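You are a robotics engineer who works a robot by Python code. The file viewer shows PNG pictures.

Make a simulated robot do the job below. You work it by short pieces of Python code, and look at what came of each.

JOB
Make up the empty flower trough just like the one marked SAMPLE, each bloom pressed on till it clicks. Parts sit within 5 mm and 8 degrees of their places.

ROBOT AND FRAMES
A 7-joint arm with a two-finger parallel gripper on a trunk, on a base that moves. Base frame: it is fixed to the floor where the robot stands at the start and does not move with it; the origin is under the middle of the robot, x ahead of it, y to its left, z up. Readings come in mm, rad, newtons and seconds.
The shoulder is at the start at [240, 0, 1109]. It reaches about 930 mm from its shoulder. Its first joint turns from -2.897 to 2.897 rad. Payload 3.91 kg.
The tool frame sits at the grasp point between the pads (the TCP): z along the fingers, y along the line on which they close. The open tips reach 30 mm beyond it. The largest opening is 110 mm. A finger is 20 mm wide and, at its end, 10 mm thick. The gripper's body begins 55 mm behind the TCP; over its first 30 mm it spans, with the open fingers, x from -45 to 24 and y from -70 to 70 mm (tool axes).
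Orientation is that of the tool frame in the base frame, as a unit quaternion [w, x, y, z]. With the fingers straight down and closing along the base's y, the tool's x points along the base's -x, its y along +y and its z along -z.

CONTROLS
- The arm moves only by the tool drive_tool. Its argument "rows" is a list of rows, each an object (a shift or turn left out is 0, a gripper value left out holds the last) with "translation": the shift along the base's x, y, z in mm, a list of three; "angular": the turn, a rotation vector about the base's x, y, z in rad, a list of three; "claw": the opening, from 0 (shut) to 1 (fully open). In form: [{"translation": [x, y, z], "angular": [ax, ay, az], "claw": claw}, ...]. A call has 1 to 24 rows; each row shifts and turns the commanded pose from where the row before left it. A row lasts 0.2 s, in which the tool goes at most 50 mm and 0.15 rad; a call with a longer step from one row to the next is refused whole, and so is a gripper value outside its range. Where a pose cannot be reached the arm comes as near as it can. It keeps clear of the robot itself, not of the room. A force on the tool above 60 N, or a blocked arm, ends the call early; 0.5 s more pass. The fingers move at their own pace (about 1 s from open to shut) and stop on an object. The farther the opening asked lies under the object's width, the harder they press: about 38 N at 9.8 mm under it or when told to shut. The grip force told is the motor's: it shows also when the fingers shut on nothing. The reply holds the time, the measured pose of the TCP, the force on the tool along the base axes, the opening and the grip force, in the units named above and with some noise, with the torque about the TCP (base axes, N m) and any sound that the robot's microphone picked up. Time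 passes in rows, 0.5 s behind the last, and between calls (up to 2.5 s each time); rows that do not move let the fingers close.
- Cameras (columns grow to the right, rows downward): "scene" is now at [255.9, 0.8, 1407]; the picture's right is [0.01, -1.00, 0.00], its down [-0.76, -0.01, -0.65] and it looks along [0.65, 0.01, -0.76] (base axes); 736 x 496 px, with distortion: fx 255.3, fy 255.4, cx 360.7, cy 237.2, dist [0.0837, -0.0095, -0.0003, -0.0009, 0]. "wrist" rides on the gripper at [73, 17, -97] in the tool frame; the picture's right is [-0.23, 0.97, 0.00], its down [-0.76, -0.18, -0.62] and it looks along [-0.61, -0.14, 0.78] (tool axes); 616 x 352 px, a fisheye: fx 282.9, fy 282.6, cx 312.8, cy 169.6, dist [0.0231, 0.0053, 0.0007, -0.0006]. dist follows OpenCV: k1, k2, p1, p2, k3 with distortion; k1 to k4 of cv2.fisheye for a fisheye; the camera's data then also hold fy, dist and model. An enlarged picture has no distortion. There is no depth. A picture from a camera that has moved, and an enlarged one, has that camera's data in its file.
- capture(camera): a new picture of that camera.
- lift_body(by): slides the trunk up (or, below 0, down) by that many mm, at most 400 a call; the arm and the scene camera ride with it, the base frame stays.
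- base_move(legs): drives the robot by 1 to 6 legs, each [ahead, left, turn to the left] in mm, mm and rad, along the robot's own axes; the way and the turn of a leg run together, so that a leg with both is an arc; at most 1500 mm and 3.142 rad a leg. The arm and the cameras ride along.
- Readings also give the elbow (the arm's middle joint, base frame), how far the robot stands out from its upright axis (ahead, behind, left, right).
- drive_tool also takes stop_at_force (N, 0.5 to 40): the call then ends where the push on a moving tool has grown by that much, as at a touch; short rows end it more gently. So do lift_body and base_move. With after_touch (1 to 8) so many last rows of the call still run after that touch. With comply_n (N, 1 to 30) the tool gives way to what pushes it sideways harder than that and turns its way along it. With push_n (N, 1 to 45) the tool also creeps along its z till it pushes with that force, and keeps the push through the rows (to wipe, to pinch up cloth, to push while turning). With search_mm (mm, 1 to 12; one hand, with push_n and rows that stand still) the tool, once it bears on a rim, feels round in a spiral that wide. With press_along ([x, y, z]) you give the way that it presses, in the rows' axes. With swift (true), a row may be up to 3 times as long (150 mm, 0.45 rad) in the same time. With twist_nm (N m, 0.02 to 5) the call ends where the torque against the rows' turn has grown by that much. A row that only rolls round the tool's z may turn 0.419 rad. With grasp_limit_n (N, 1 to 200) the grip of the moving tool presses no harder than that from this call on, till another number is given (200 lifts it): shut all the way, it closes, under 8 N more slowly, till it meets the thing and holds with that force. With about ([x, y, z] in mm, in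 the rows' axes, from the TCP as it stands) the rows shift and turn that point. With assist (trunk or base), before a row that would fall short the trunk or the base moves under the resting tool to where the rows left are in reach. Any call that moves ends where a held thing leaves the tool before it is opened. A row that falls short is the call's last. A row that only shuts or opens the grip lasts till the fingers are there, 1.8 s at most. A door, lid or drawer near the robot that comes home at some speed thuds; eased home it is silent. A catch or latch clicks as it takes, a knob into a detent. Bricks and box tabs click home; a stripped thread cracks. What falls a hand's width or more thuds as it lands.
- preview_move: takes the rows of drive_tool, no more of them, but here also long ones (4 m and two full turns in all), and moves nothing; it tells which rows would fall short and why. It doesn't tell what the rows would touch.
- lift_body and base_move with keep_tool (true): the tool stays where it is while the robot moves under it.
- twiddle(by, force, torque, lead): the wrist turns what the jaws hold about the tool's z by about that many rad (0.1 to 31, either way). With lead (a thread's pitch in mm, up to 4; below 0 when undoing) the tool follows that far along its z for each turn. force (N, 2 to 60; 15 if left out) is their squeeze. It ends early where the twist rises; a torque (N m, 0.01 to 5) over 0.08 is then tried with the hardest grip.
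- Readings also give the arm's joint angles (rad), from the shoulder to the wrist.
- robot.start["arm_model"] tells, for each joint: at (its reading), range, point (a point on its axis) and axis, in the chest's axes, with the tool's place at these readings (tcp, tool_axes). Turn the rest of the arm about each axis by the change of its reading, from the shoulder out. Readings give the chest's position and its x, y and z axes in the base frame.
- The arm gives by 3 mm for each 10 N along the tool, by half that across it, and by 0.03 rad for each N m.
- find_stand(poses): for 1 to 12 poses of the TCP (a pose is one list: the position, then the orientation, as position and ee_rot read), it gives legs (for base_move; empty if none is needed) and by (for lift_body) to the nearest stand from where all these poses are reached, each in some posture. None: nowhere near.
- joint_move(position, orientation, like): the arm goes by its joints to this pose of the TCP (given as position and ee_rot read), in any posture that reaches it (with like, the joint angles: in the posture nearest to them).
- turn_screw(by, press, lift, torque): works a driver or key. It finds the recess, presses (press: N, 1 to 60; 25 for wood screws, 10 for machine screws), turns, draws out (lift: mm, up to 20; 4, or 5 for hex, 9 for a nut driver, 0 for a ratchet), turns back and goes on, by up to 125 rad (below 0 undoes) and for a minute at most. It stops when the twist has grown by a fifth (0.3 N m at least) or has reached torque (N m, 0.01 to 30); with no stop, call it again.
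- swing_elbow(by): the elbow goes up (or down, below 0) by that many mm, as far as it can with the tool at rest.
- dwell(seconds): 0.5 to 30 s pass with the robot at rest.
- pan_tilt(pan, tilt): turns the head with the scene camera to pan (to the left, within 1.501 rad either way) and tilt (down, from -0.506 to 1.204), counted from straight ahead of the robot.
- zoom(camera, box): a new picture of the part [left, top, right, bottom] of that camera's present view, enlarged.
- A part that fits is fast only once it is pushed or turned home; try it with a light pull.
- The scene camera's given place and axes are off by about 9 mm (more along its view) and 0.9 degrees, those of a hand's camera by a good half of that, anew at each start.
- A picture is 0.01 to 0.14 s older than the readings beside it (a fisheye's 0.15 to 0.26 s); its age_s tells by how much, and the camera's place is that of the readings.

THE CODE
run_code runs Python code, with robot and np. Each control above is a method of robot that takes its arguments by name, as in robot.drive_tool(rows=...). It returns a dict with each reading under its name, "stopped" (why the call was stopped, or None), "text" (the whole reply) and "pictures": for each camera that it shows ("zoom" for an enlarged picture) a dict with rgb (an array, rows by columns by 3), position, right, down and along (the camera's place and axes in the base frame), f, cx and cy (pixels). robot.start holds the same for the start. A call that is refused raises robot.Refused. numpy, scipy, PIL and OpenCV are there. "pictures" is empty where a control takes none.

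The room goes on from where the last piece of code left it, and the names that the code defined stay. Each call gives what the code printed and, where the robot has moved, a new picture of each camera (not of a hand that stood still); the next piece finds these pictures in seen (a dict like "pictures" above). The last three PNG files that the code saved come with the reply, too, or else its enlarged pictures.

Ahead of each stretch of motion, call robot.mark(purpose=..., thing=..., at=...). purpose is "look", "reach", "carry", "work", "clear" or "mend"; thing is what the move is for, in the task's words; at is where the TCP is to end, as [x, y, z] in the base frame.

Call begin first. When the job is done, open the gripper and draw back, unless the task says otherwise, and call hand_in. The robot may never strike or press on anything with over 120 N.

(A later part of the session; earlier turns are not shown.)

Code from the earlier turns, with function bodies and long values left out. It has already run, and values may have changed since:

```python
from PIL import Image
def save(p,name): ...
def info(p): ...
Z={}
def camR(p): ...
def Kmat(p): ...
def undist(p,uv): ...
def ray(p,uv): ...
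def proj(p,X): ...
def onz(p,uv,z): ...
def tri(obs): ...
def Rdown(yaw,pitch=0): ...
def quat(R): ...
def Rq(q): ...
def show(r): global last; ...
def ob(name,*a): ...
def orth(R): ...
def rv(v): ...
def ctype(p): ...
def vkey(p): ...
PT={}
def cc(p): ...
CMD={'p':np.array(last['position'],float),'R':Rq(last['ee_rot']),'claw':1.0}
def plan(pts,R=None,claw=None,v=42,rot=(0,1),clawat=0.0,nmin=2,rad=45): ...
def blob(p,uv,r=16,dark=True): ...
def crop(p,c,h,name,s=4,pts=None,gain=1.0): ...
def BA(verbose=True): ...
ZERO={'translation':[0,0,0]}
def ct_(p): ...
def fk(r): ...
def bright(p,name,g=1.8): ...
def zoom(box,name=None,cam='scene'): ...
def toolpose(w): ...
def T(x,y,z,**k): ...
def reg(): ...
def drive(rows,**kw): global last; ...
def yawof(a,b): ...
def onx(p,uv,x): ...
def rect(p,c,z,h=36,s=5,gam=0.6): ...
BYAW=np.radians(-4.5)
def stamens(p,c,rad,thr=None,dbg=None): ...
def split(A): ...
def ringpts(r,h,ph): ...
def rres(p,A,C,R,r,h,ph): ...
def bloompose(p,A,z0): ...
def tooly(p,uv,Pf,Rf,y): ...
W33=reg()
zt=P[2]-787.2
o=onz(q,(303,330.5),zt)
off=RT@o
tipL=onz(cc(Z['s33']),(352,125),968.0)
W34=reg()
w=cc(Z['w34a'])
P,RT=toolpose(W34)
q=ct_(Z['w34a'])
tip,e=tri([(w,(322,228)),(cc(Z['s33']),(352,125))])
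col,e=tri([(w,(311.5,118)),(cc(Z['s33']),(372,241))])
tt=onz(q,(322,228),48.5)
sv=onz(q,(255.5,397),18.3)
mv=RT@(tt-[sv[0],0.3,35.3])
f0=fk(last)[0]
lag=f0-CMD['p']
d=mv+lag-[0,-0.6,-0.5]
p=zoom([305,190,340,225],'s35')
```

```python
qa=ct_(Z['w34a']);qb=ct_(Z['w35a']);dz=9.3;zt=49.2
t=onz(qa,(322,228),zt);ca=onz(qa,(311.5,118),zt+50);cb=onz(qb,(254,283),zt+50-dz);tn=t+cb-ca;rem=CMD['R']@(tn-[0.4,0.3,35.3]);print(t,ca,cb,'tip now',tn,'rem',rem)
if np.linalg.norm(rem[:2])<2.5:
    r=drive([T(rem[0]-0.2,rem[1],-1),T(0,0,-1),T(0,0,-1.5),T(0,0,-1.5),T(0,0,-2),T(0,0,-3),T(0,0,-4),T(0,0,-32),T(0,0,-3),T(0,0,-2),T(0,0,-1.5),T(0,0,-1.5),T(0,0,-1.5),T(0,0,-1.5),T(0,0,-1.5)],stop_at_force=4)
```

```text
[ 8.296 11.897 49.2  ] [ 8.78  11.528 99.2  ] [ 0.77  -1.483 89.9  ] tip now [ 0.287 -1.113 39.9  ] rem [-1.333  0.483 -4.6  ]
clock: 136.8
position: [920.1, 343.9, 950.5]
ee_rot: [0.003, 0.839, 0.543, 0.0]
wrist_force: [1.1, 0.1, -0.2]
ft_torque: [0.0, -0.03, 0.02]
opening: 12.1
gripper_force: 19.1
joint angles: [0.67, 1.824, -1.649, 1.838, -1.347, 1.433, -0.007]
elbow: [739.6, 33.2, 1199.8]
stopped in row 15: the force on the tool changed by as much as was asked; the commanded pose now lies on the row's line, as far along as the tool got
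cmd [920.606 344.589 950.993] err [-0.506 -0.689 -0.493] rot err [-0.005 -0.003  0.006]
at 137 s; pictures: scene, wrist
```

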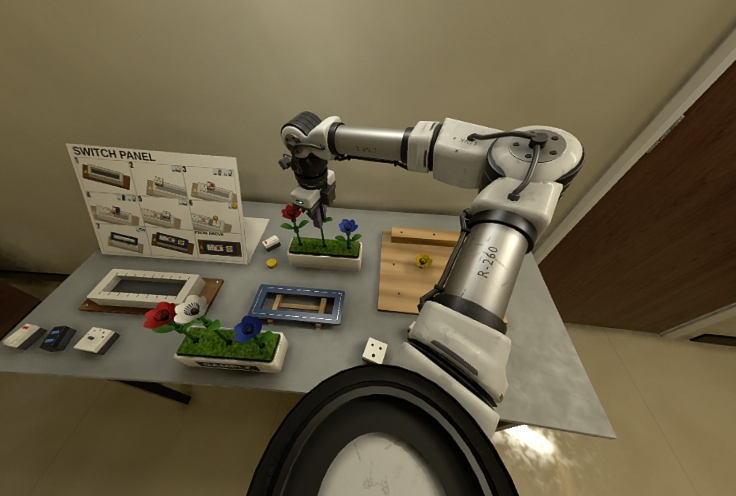

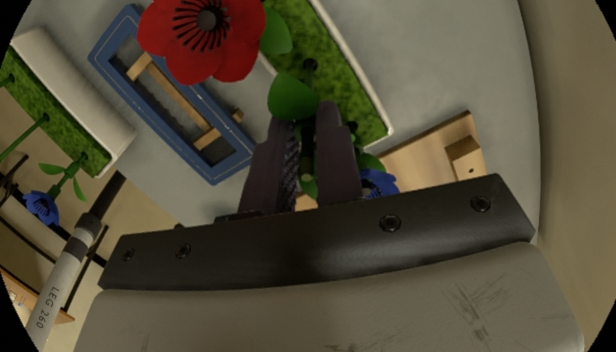

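```python
robot.mark(purpose='clear',thing='leaf pair for the long stem',at=[920.6,344.6,951])
r=drive([T(0,0,0,claw=0.26)])
c=CMD['p'].copy();l=PT['bW']
robot.mark(purpose='reach',thing='white bloom',at=[float(l[0]),float(l[1]),820])
r=drive(plan([(c[0],c[1],1025),(903,190,1005),(l[0]+0.3,l[1],900),(l[0]+0.3,l[1],850)],Rdown(BYAW-np.pi/2),claw=0.58,clawat=0.12,v=44,rad=[26,70,40],rot=(0.15,0.85))+[ZERO,ZERO])
```

```text
clock: 137.5
position: [920.1, 343.9, 950.5]
ee_rot: [0.003, 0.839, 0.543, 0.0]
wrist_force: [-0.4, 0.5, -0.1]
mean force: [0.12, -0.08, 0.46]
ft_torque: [-0.03, 0.03, -0.03]
opening: 28.9
gripper_force: 0.1
joint angles: [0.672, 1.824, -1.649, 1.838, -1.347, 1.433, -0.007]
elbow: [739.6, 33.2, 1199.8]
cmd [920.606 344.589 950.993] err [-0.506 -0.689 -0.493] rot err [-0.005 -0.003  0.006]
clock: 141.2
position: [876.3, -96.8, 850.0]
ee_rot: [0.002, 0.734, 0.679, 0.0]
wrist_force: [0.3, -0.6, 0.9]
mean force: [-0.05, 0.42, -0.58]
ft_torque: [-0.04, 0.01, 0.0]
opening: 64.2
gripper_force: 0.1
joint angles: [1.454, 1.599, -1.74, 1.651, -1.559, 1.398, -1.299]
elbow: [523.2, -131.7, 1114.5]
cmd [877.187 -96.001 850.   ] err [-0.887 -0.799  0.   ] rot err [-0.003 -0.003  0.001]
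at 141 s; pictures: scene, wrist
```

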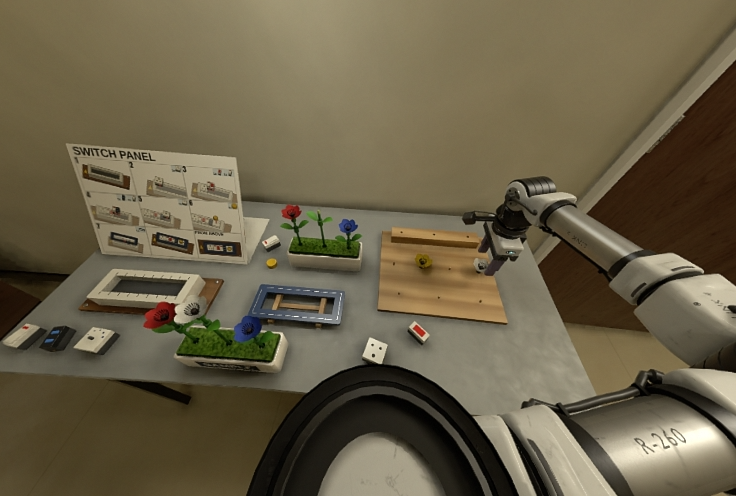

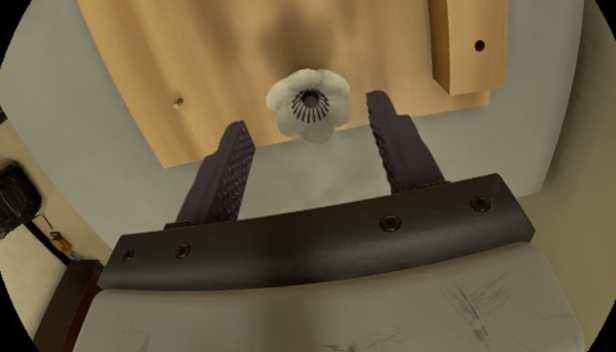

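```python
W36=reg()
p=zoom([230,30,390,190],'w36a',cam='wrist');bright(p,'a.png',1.5)
p=zoom([290,195,350,255],'s36');bright(p,'b.png',1.6)
P,RT=toolpose(W36);print(RT.T@(PT['bW']-P),proj(cc(Z['w36a']),PT['bW']))
```

```text
tool from cam [875.496 -97.038 850.402] reading [876.3, -96.8, 850.0] cmd [877.187 -96.001 850.   ] fk [877.287 -97.203 849.75 ] rot [-0.003 -0.     0.001]
[ 1.295  1.288 54.169] [[308.036 297.399]]
at 141 s; pictures: a.png, b.png
```

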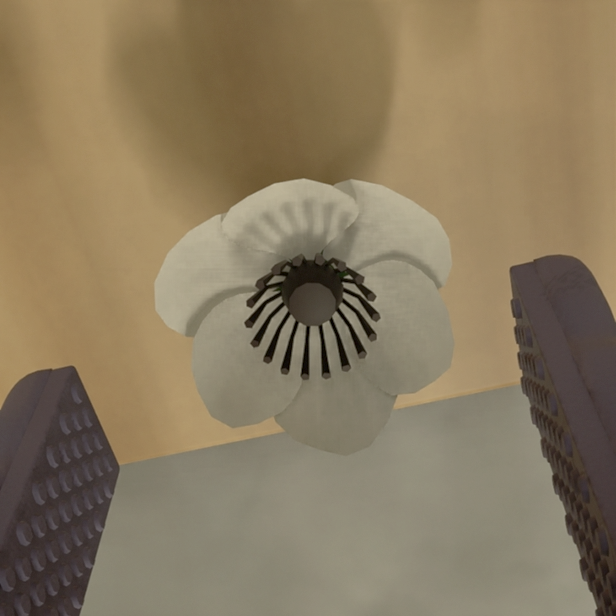

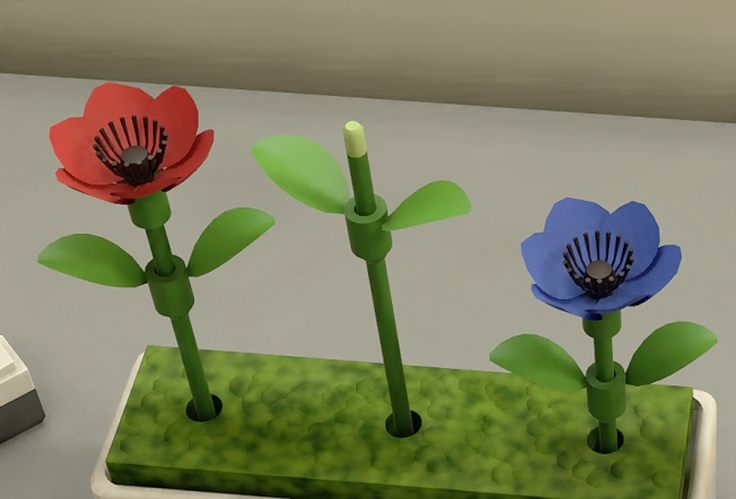

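```python
off=CMD['R']@onz(ct_(Z['w36a']),(312.5,303.5),53.0);lag=fk(last)[0]-CMD['p'];print(off,lag)
tipL=onz(cc(Z['s36']),(352.5,126.5),967.5);print('tipL',tipL)
if np.linalg.norm(off[:2])<3.5:
    c=CMD['p'].copy()
    r=drive(plan([(c[0]+off[0]-1.0,c[1]+off[1]+0.6*lag[1],c[2]-30.0)],v=15)+[T(0,0,0,claw=0.0)],grasp_limit_n=14)
    if 45<r['opening']<52:
        c=CMD['p'].copy();hv=tipL-CMD['R']@[16,0,59]
        robot.mark(purpose='carry',thing='white bloom',at=[921,344,1006])
        r=drive(plan([(c[0],c[1],885),(902,170,1045),(hv[0],hv[1],hv[2]+16),hv],v=42,rad=[36,100,25])+[ZERO,ZERO,ZERO],grasp_limit_n=25)
```

```text
[  1.938   0.412 -53.   ] [ 0.1   -1.201 -0.25 ]
tipL [921.255 343.78  967.5  ]
clock: 144.1
position: [878.4, -96.6, 820.0]
ee_rot: [0.001, 0.734, 0.679, 0.0]
wrist_force: [-0.7, -0.3, 0.4]
ft_torque: [-0.02, 0.01, -0.01]
opening: 48.4
gripper_force: 10.9
joint angles: [1.44, 1.562, -1.78, 1.628, -1.595, 1.361, -1.302]
elbow: [523.5, -129.5, 1099.9]
cmd [878.125 -96.31  820.   ] err [ 0.275 -0.29   0.   ] rot err [-0.001 -0.001  0.001]
clock: 147.8
position: [919.5, 328.1, 1027.1]
ee_rot: [0.001, 0.734, 0.679, 0.0]
wrist_force: [0.4, 0.3, -0.4]
mean force: [0.13, 0.32, 0.11]
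ft_torque: [-0.01, 0.01, -0.02]
opening: 48.1
gripper_force: 22.1
joint angles: [0.726, 1.899, -1.515, 1.812, -1.241, 1.545, -0.401]
elbow: [723.1, 25.3, 1230.0]
cmd [ 919.999  327.83  1026.5  ] err [-0.499  0.27   0.6  ] rot err [-0.001 -0.001  0.001]
at 148 s; pictures: scene, wrist
```

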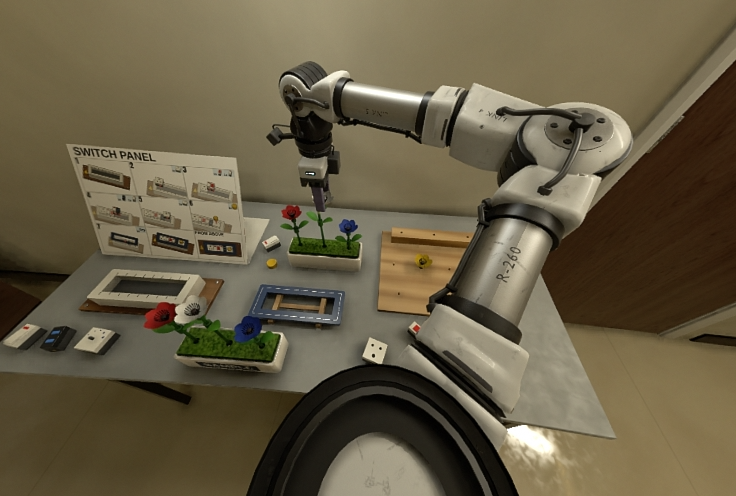

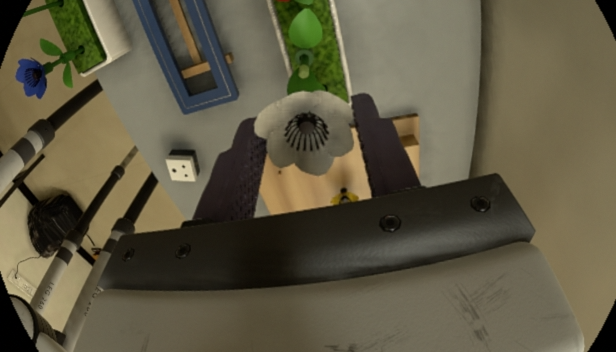

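```python
W37=reg()
p=zoom([230,30,390,190],'w37a',cam='wrist');bright(p,'a.png',1.7)
p=zoom([295,180,345,230],'s37');bright(p,'b.png',1.6)
```

```text
tool from cam [ 919.808  328.444 1026.619] reading [919.5, 328.1, 1027.1] cmd [ 919.999  327.83  1026.5  ] fk [ 917.536  327.796 1028.358] rot [-0.001 -0.002  0.001]
at 148 s; pictures: a.png, b.png
```

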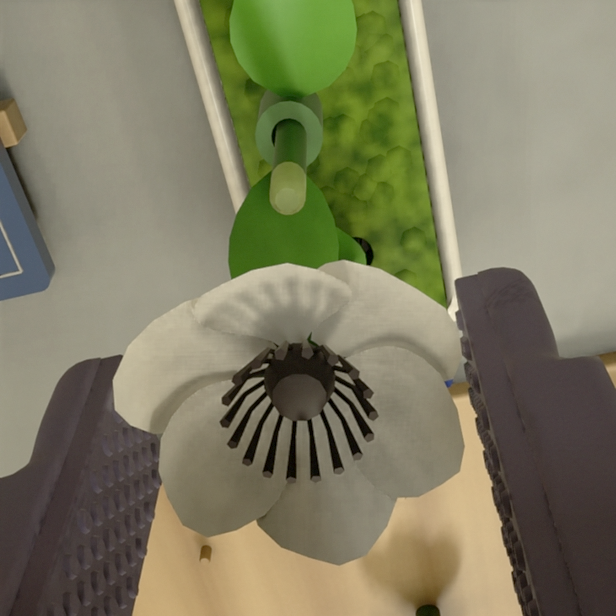

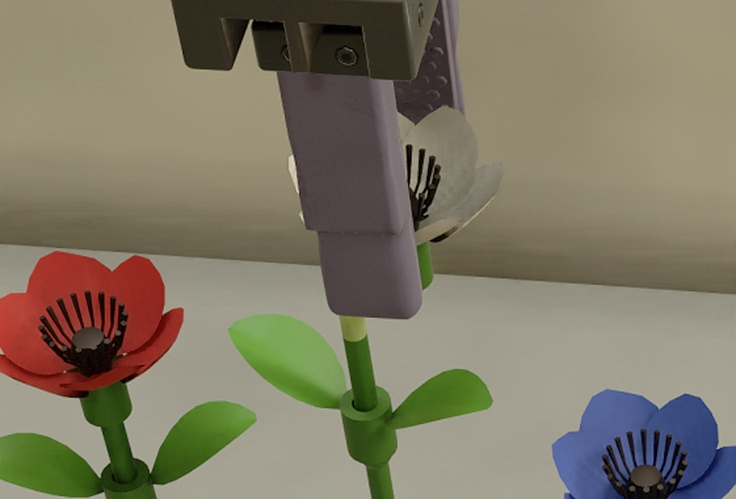

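```python
w=cc(Z['w37a']);P,RT=toolpose(W37)
tip,e=tri([(w,(287,199.5)),(cc(Z['s36']),(352.5,126.5))]);print('tip',tip,e,RT.T@(tip-P))
tt=onz(ct_(Z['w37a']),(287,199.5),59);print(tt,RT@(tt-[0.4,0.5,49.5]))
robot.mark(purpose='work',thing='white bloom',at=[921.4,344.4,1006])
r=drive([T(1.0,12.0,-2.8),T(0.4,3.6,-2.3),T(0,0.8,-1.7),T(0,0,-1.2),T(0,0,-1.5),T(0,0,-1.5),T(0,0,-1.5),T(0,0,-1.5),T(0,0,-1.5),T(0,0,-1.5),T(0,0,-1.5),T(0,0,-1.5),T(0,0,-1.5),T(0,0,-1.5),T(0,0,-1.5),T(0,0,-1.5)],stop_at_force=5)
```

```text
tip [922.59  344.256 966.141] [0.15, 0.15] [16.024  1.422 60.468]
[16.656  1.527 59.   ] [ 2.3  16.12 -9.51]
clock: 151.7
position: [920.9, 344.4, 1006.4]
ee_rot: [0.002, 0.734, 0.679, 0.0]
wrist_force: [0.8, 0.1, 1.8]
ft_torque: [-0.01, -0.06, -0.01]
opening: 48.1
gripper_force: 22.6
joint angles: [0.681, 1.876, -1.557, 1.806, -1.274, 1.513, -0.374]
elbow: [733.3, 34.1, 1220.3]
heard: snap
stopped in row 15: the force on the tool changed by as much as was asked; the commanded pose now lies on the row's line, as far along as the tool got
cmd [ 921.399  344.23  1005.786] err [-0.499  0.17   0.614] rot err [-0.003 -0.003  0.001]
at 152 s; pictures: scene, wrist
```

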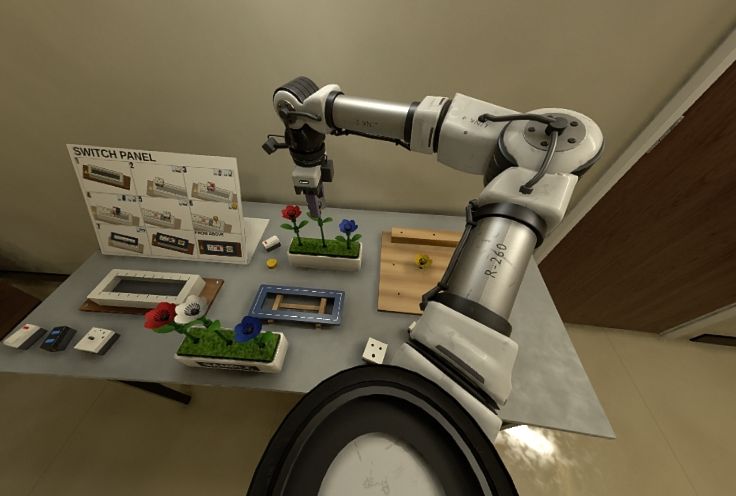

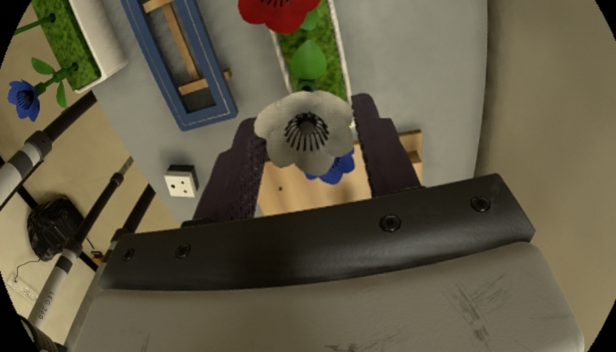

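```python
pa=zoom([297,195,347,250],'s38a')
robot.mark(purpose='work',thing='white bloom',at=[921.4,344.2,1010])
r=drive([T(0,0,2),T(0,0,2)],stop_at_force=4)
pb=zoom([297,195,347,250],'s38b')
Image.fromarray((255*(np.hstack([pa['rgb'][:,150:600],pb['rgb'][:,150:600]])/255.)**0.7).astype(np.uint8)).save('a.png')
```

```text
clock: 152.5
position: [921.0, 343.7, 1010.2]
ee_rot: [0.002, 0.734, 0.679, 0.0]
wrist_force: [0.3, -1.2, -0.6]
ft_torque: [0.02, -0.04, -0.02]
opening: 48.1
gripper_force: 22.5
joint angles: [0.681, 1.88, -1.55, 1.803, -1.269, 1.52, -0.375]
elbow: [733.1, 33.8, 1223.8]
cmd [ 921.399  344.23  1009.786] err [-0.399 -0.53   0.414] rot err [-0.003 -0.003  0.001]
at 153 s; pictures: scene, wrist, a.png
```

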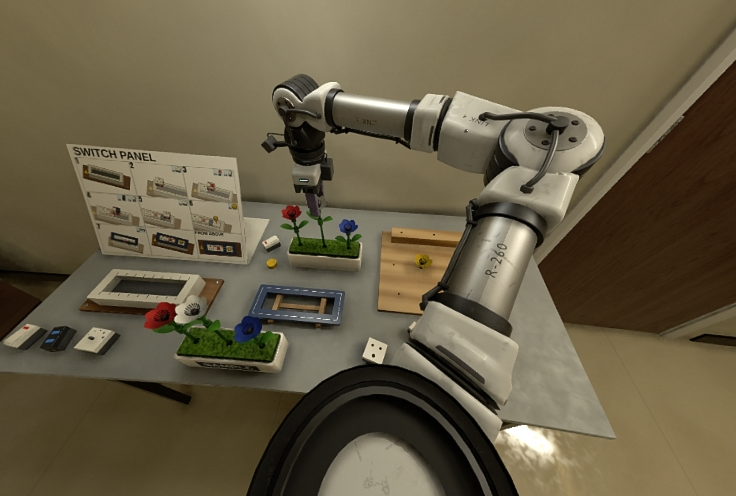

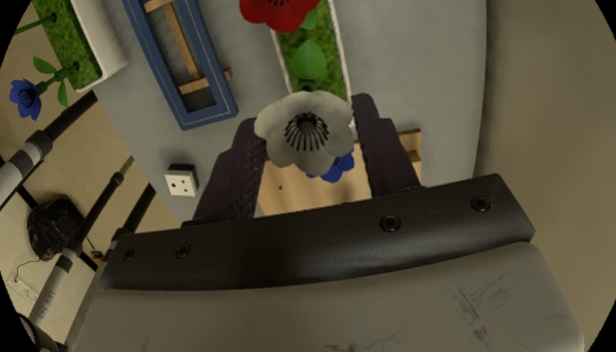

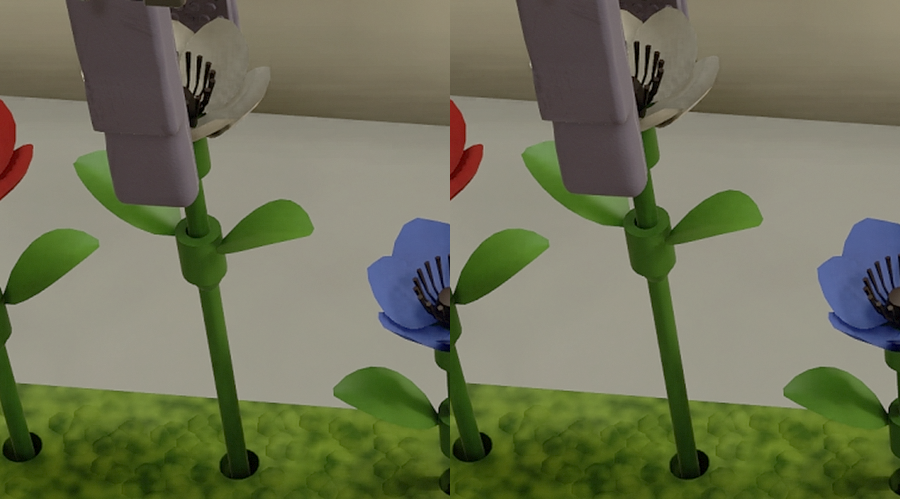

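```python
robot.mark(purpose='work',thing='white bloom',at=[921.4,344.2,1006])
r=drive([T(0,0,-2.5),T(0,0,-1.5)],stop_at_force=6)
robot.mark(purpose='clear',thing='white bloom',at=[880,325,1130])
r=drive([T(0,0,0,claw=0.6)])
c=CMD['p'].copy()
r=drive(plan([(c[0],c[1],1070),(880,325,1130)],claw=1.0,clawat=0.2,v=30,rad=25)+[ZERO,ZERO,ZERO])
```

```text
clock: 153.3
position: [921.5, 343.2, 1006.7]
ee_rot: [0.002, 0.734, 0.679, 0.0]
wrist_force: [0.9, 0.2, 0.4]
ft_torque: [-0.01, 0.02, 0.01]
opening: 48.1
gripper_force: 22.2
joint angles: [0.681, 1.876, -1.557, 1.805, -1.274, 1.515, -0.375]
elbow: [730.9, 34.1, 1221.5]
cmd [ 921.399  344.23  1005.786] err [ 0.101 -1.03   0.914] rot err [-0.003 -0.003  0.001]
clock: 154.0
position: [921.5, 343.3, 1006.7]
ee_rot: [0.002, 0.734, 0.679, 0.0]
wrist_force: [0.3, 0.0, -0.9]
mean force: [-0.25, 0.03, 0.23]
ft_torque: [0.0, 0.0, 0.01]
opening: 66.5
gripper_force: 0.0
joint angles: [0.681, 1.876, -1.557, 1.805, -1.274, 1.515, -0.375]
elbow: [730.9, 34.1, 1221.5]
cmd [ 921.399  344.23  1005.786] err [ 0.101 -0.93   0.914] rot err [-0.003 -0.003  0.001]
clock: 156.1
position: [878.5, 323.3, 1130.1]
ee_rot: [0.002, 0.734, 0.679, 0.002]
wrist_force: [-0.1, 0.4, -1.1]
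mean force: [-0.19, -0.41, 0.21]
ft_torque: [0.01, 0.02, -0.01]
opening: 110.1
gripper_force: 0.1
joint angles: [0.78, 1.969, -1.279, 1.82, -1.112, 1.73, -0.356]
elbow: [703.2, 16.3, 1265.0]
cmd [ 880.  325. 1130.] err [-1.5 -1.7  0.1] rot err [-0.    -0.006  0.001]
at 156 s; pictures: scene, wrist
```

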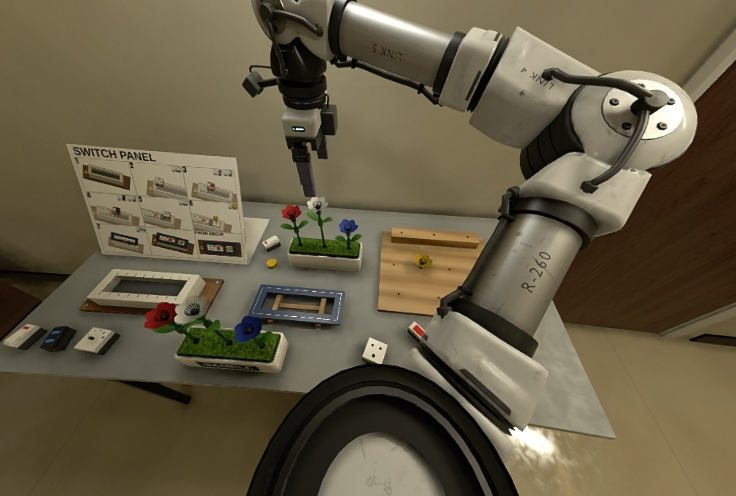

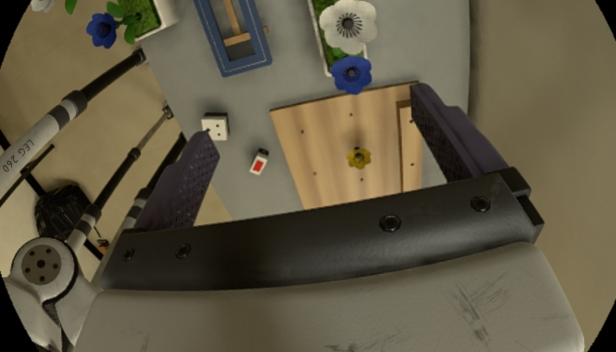

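```python
W39=reg()
p=zoom([265,0,405,70],'w39a',cam='wrist');bright(p,'a.png',1.6)
p=zoom([268,188,372,272],'s39');bright(p,'b.png',1.5)
p=zoom([135,290,295,380],'s39s');bright(p,'c.png',1.5)
```

```text
tool from cam [ 879.189  324.136 1129.96 ] reading [878.5, 323.3, 1130.1] cmd [ 880.  325. 1130.] fk [ 878.23   323.811 1130.821] rot [-0.004 -0.005  0.002]
at 156 s; pictures: a.png, b.png, c.png
```

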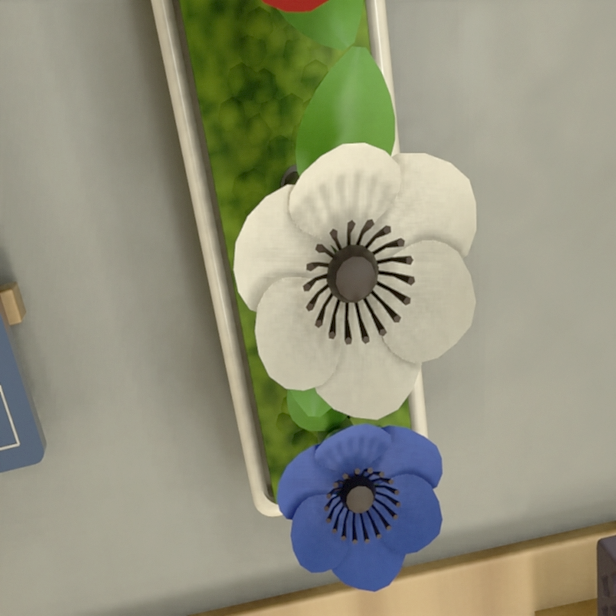

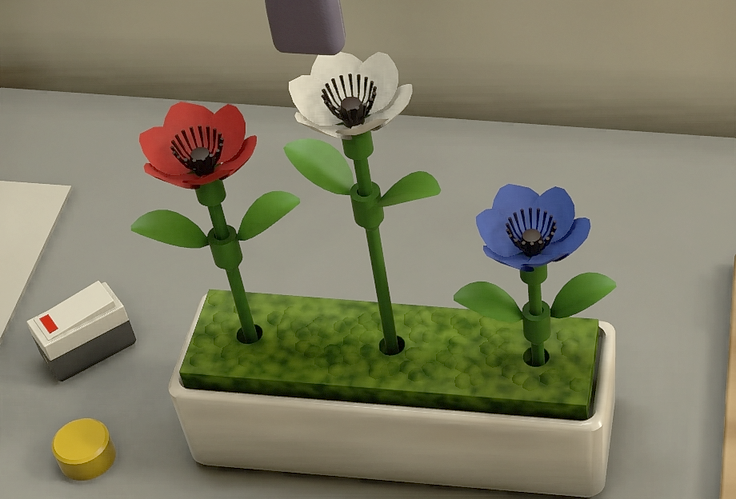

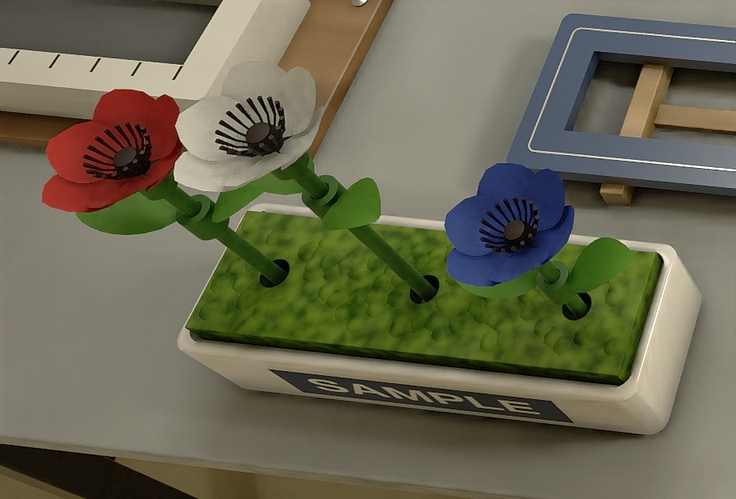

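```python
w=cc(Z['w39a']);s=cc(Z['s39'])
H={k:onz(s,uv,827.7) for k,uv in dict(R=(249,334),W=(391,345.5),B=(536,357)).items()};print(H)
TH=dict(R=PT['tH1'],W=PT['tH2'],B=PT['tH3'])
for k,a,b in [('W',(354,278),(350,104)),('B',(360,499),(531,236))]:
    X,e=tri([(w,a),(s,b)]);print(k,X,e,'vs trough hole',X-TH[k],'height over moss',X[2]-827.7,'sample',PT['s_b'+k]-PT['s_h'+k])
for k,b,z in [('R',(200,154),948.3),('W',(350,104),983.3),('B',(531,236),913.3)]: print(k,'scene only',onz(s,b,z)-TH[k])
for k,L,R_,S in [('R',(130,228),(300,200),(223,234)),('W',(284,146),(441,190),(366,191)),('B',(453,297),(616,283),(536,310))]:
    z=827.7+PT['s_l'+k][2]-PT['s_h'+k][2];d=onz(s,L,z+12.9)-onz(s,R_,z+12.9)
    print(k,'leaf turn',round(np.degrees(np.arctan2(-d[0],d[1])),1),'sample',round(np.degrees(yawof('s_l%s_L'%k,'s_l%s_R'%k)),1),'sleeve off',onz(s,S,z)[:2]-TH[k][:2])
p=zoom([240,0,440,20],'w39b',cam='wrist');bright(p,'a.png',1.6)
```

```text
{'R': array([928.021, 414.458, 827.7  ]), 'W': array([921.512, 344.827, 827.7  ]), 'B': array([915.105, 274.701, 827.7  ])}
W [921.272 344.145 983.797] [0.29, 0.29] vs trough hole [  0.03    0.242 169.72 ] height over moss 156.09745560778708 sample [  1.375   0.558 154.308]
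B [914.323 273.51  913.657] [0.09, 0.09] vs trough hole [-0.655 -0.788 99.613] height over moss 85.95708857970942 sample [ 1.36   0.573 84.04 ]
R scene only [  1.408  -0.27  134.195]
W scene only [  0.758   0.129 169.223]
B scene only [-0.258 -0.832 99.256]
R leaf turn 13.8 sample 11.2 sleeve off [ 0.907 -0.464]
W leaf turn -20.4 sample -24.2 sleeve off [ 0.98  -0.053]
B leaf turn 7.0 sample 5.1 sleeve off [-0.76  -1.066]
at 156 s; pictures: a.png
```

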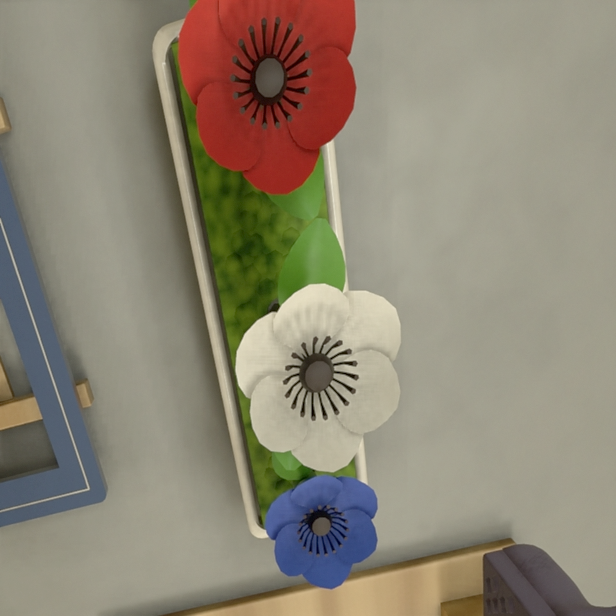

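Request:
hand_in()

```text
Handed in.
```

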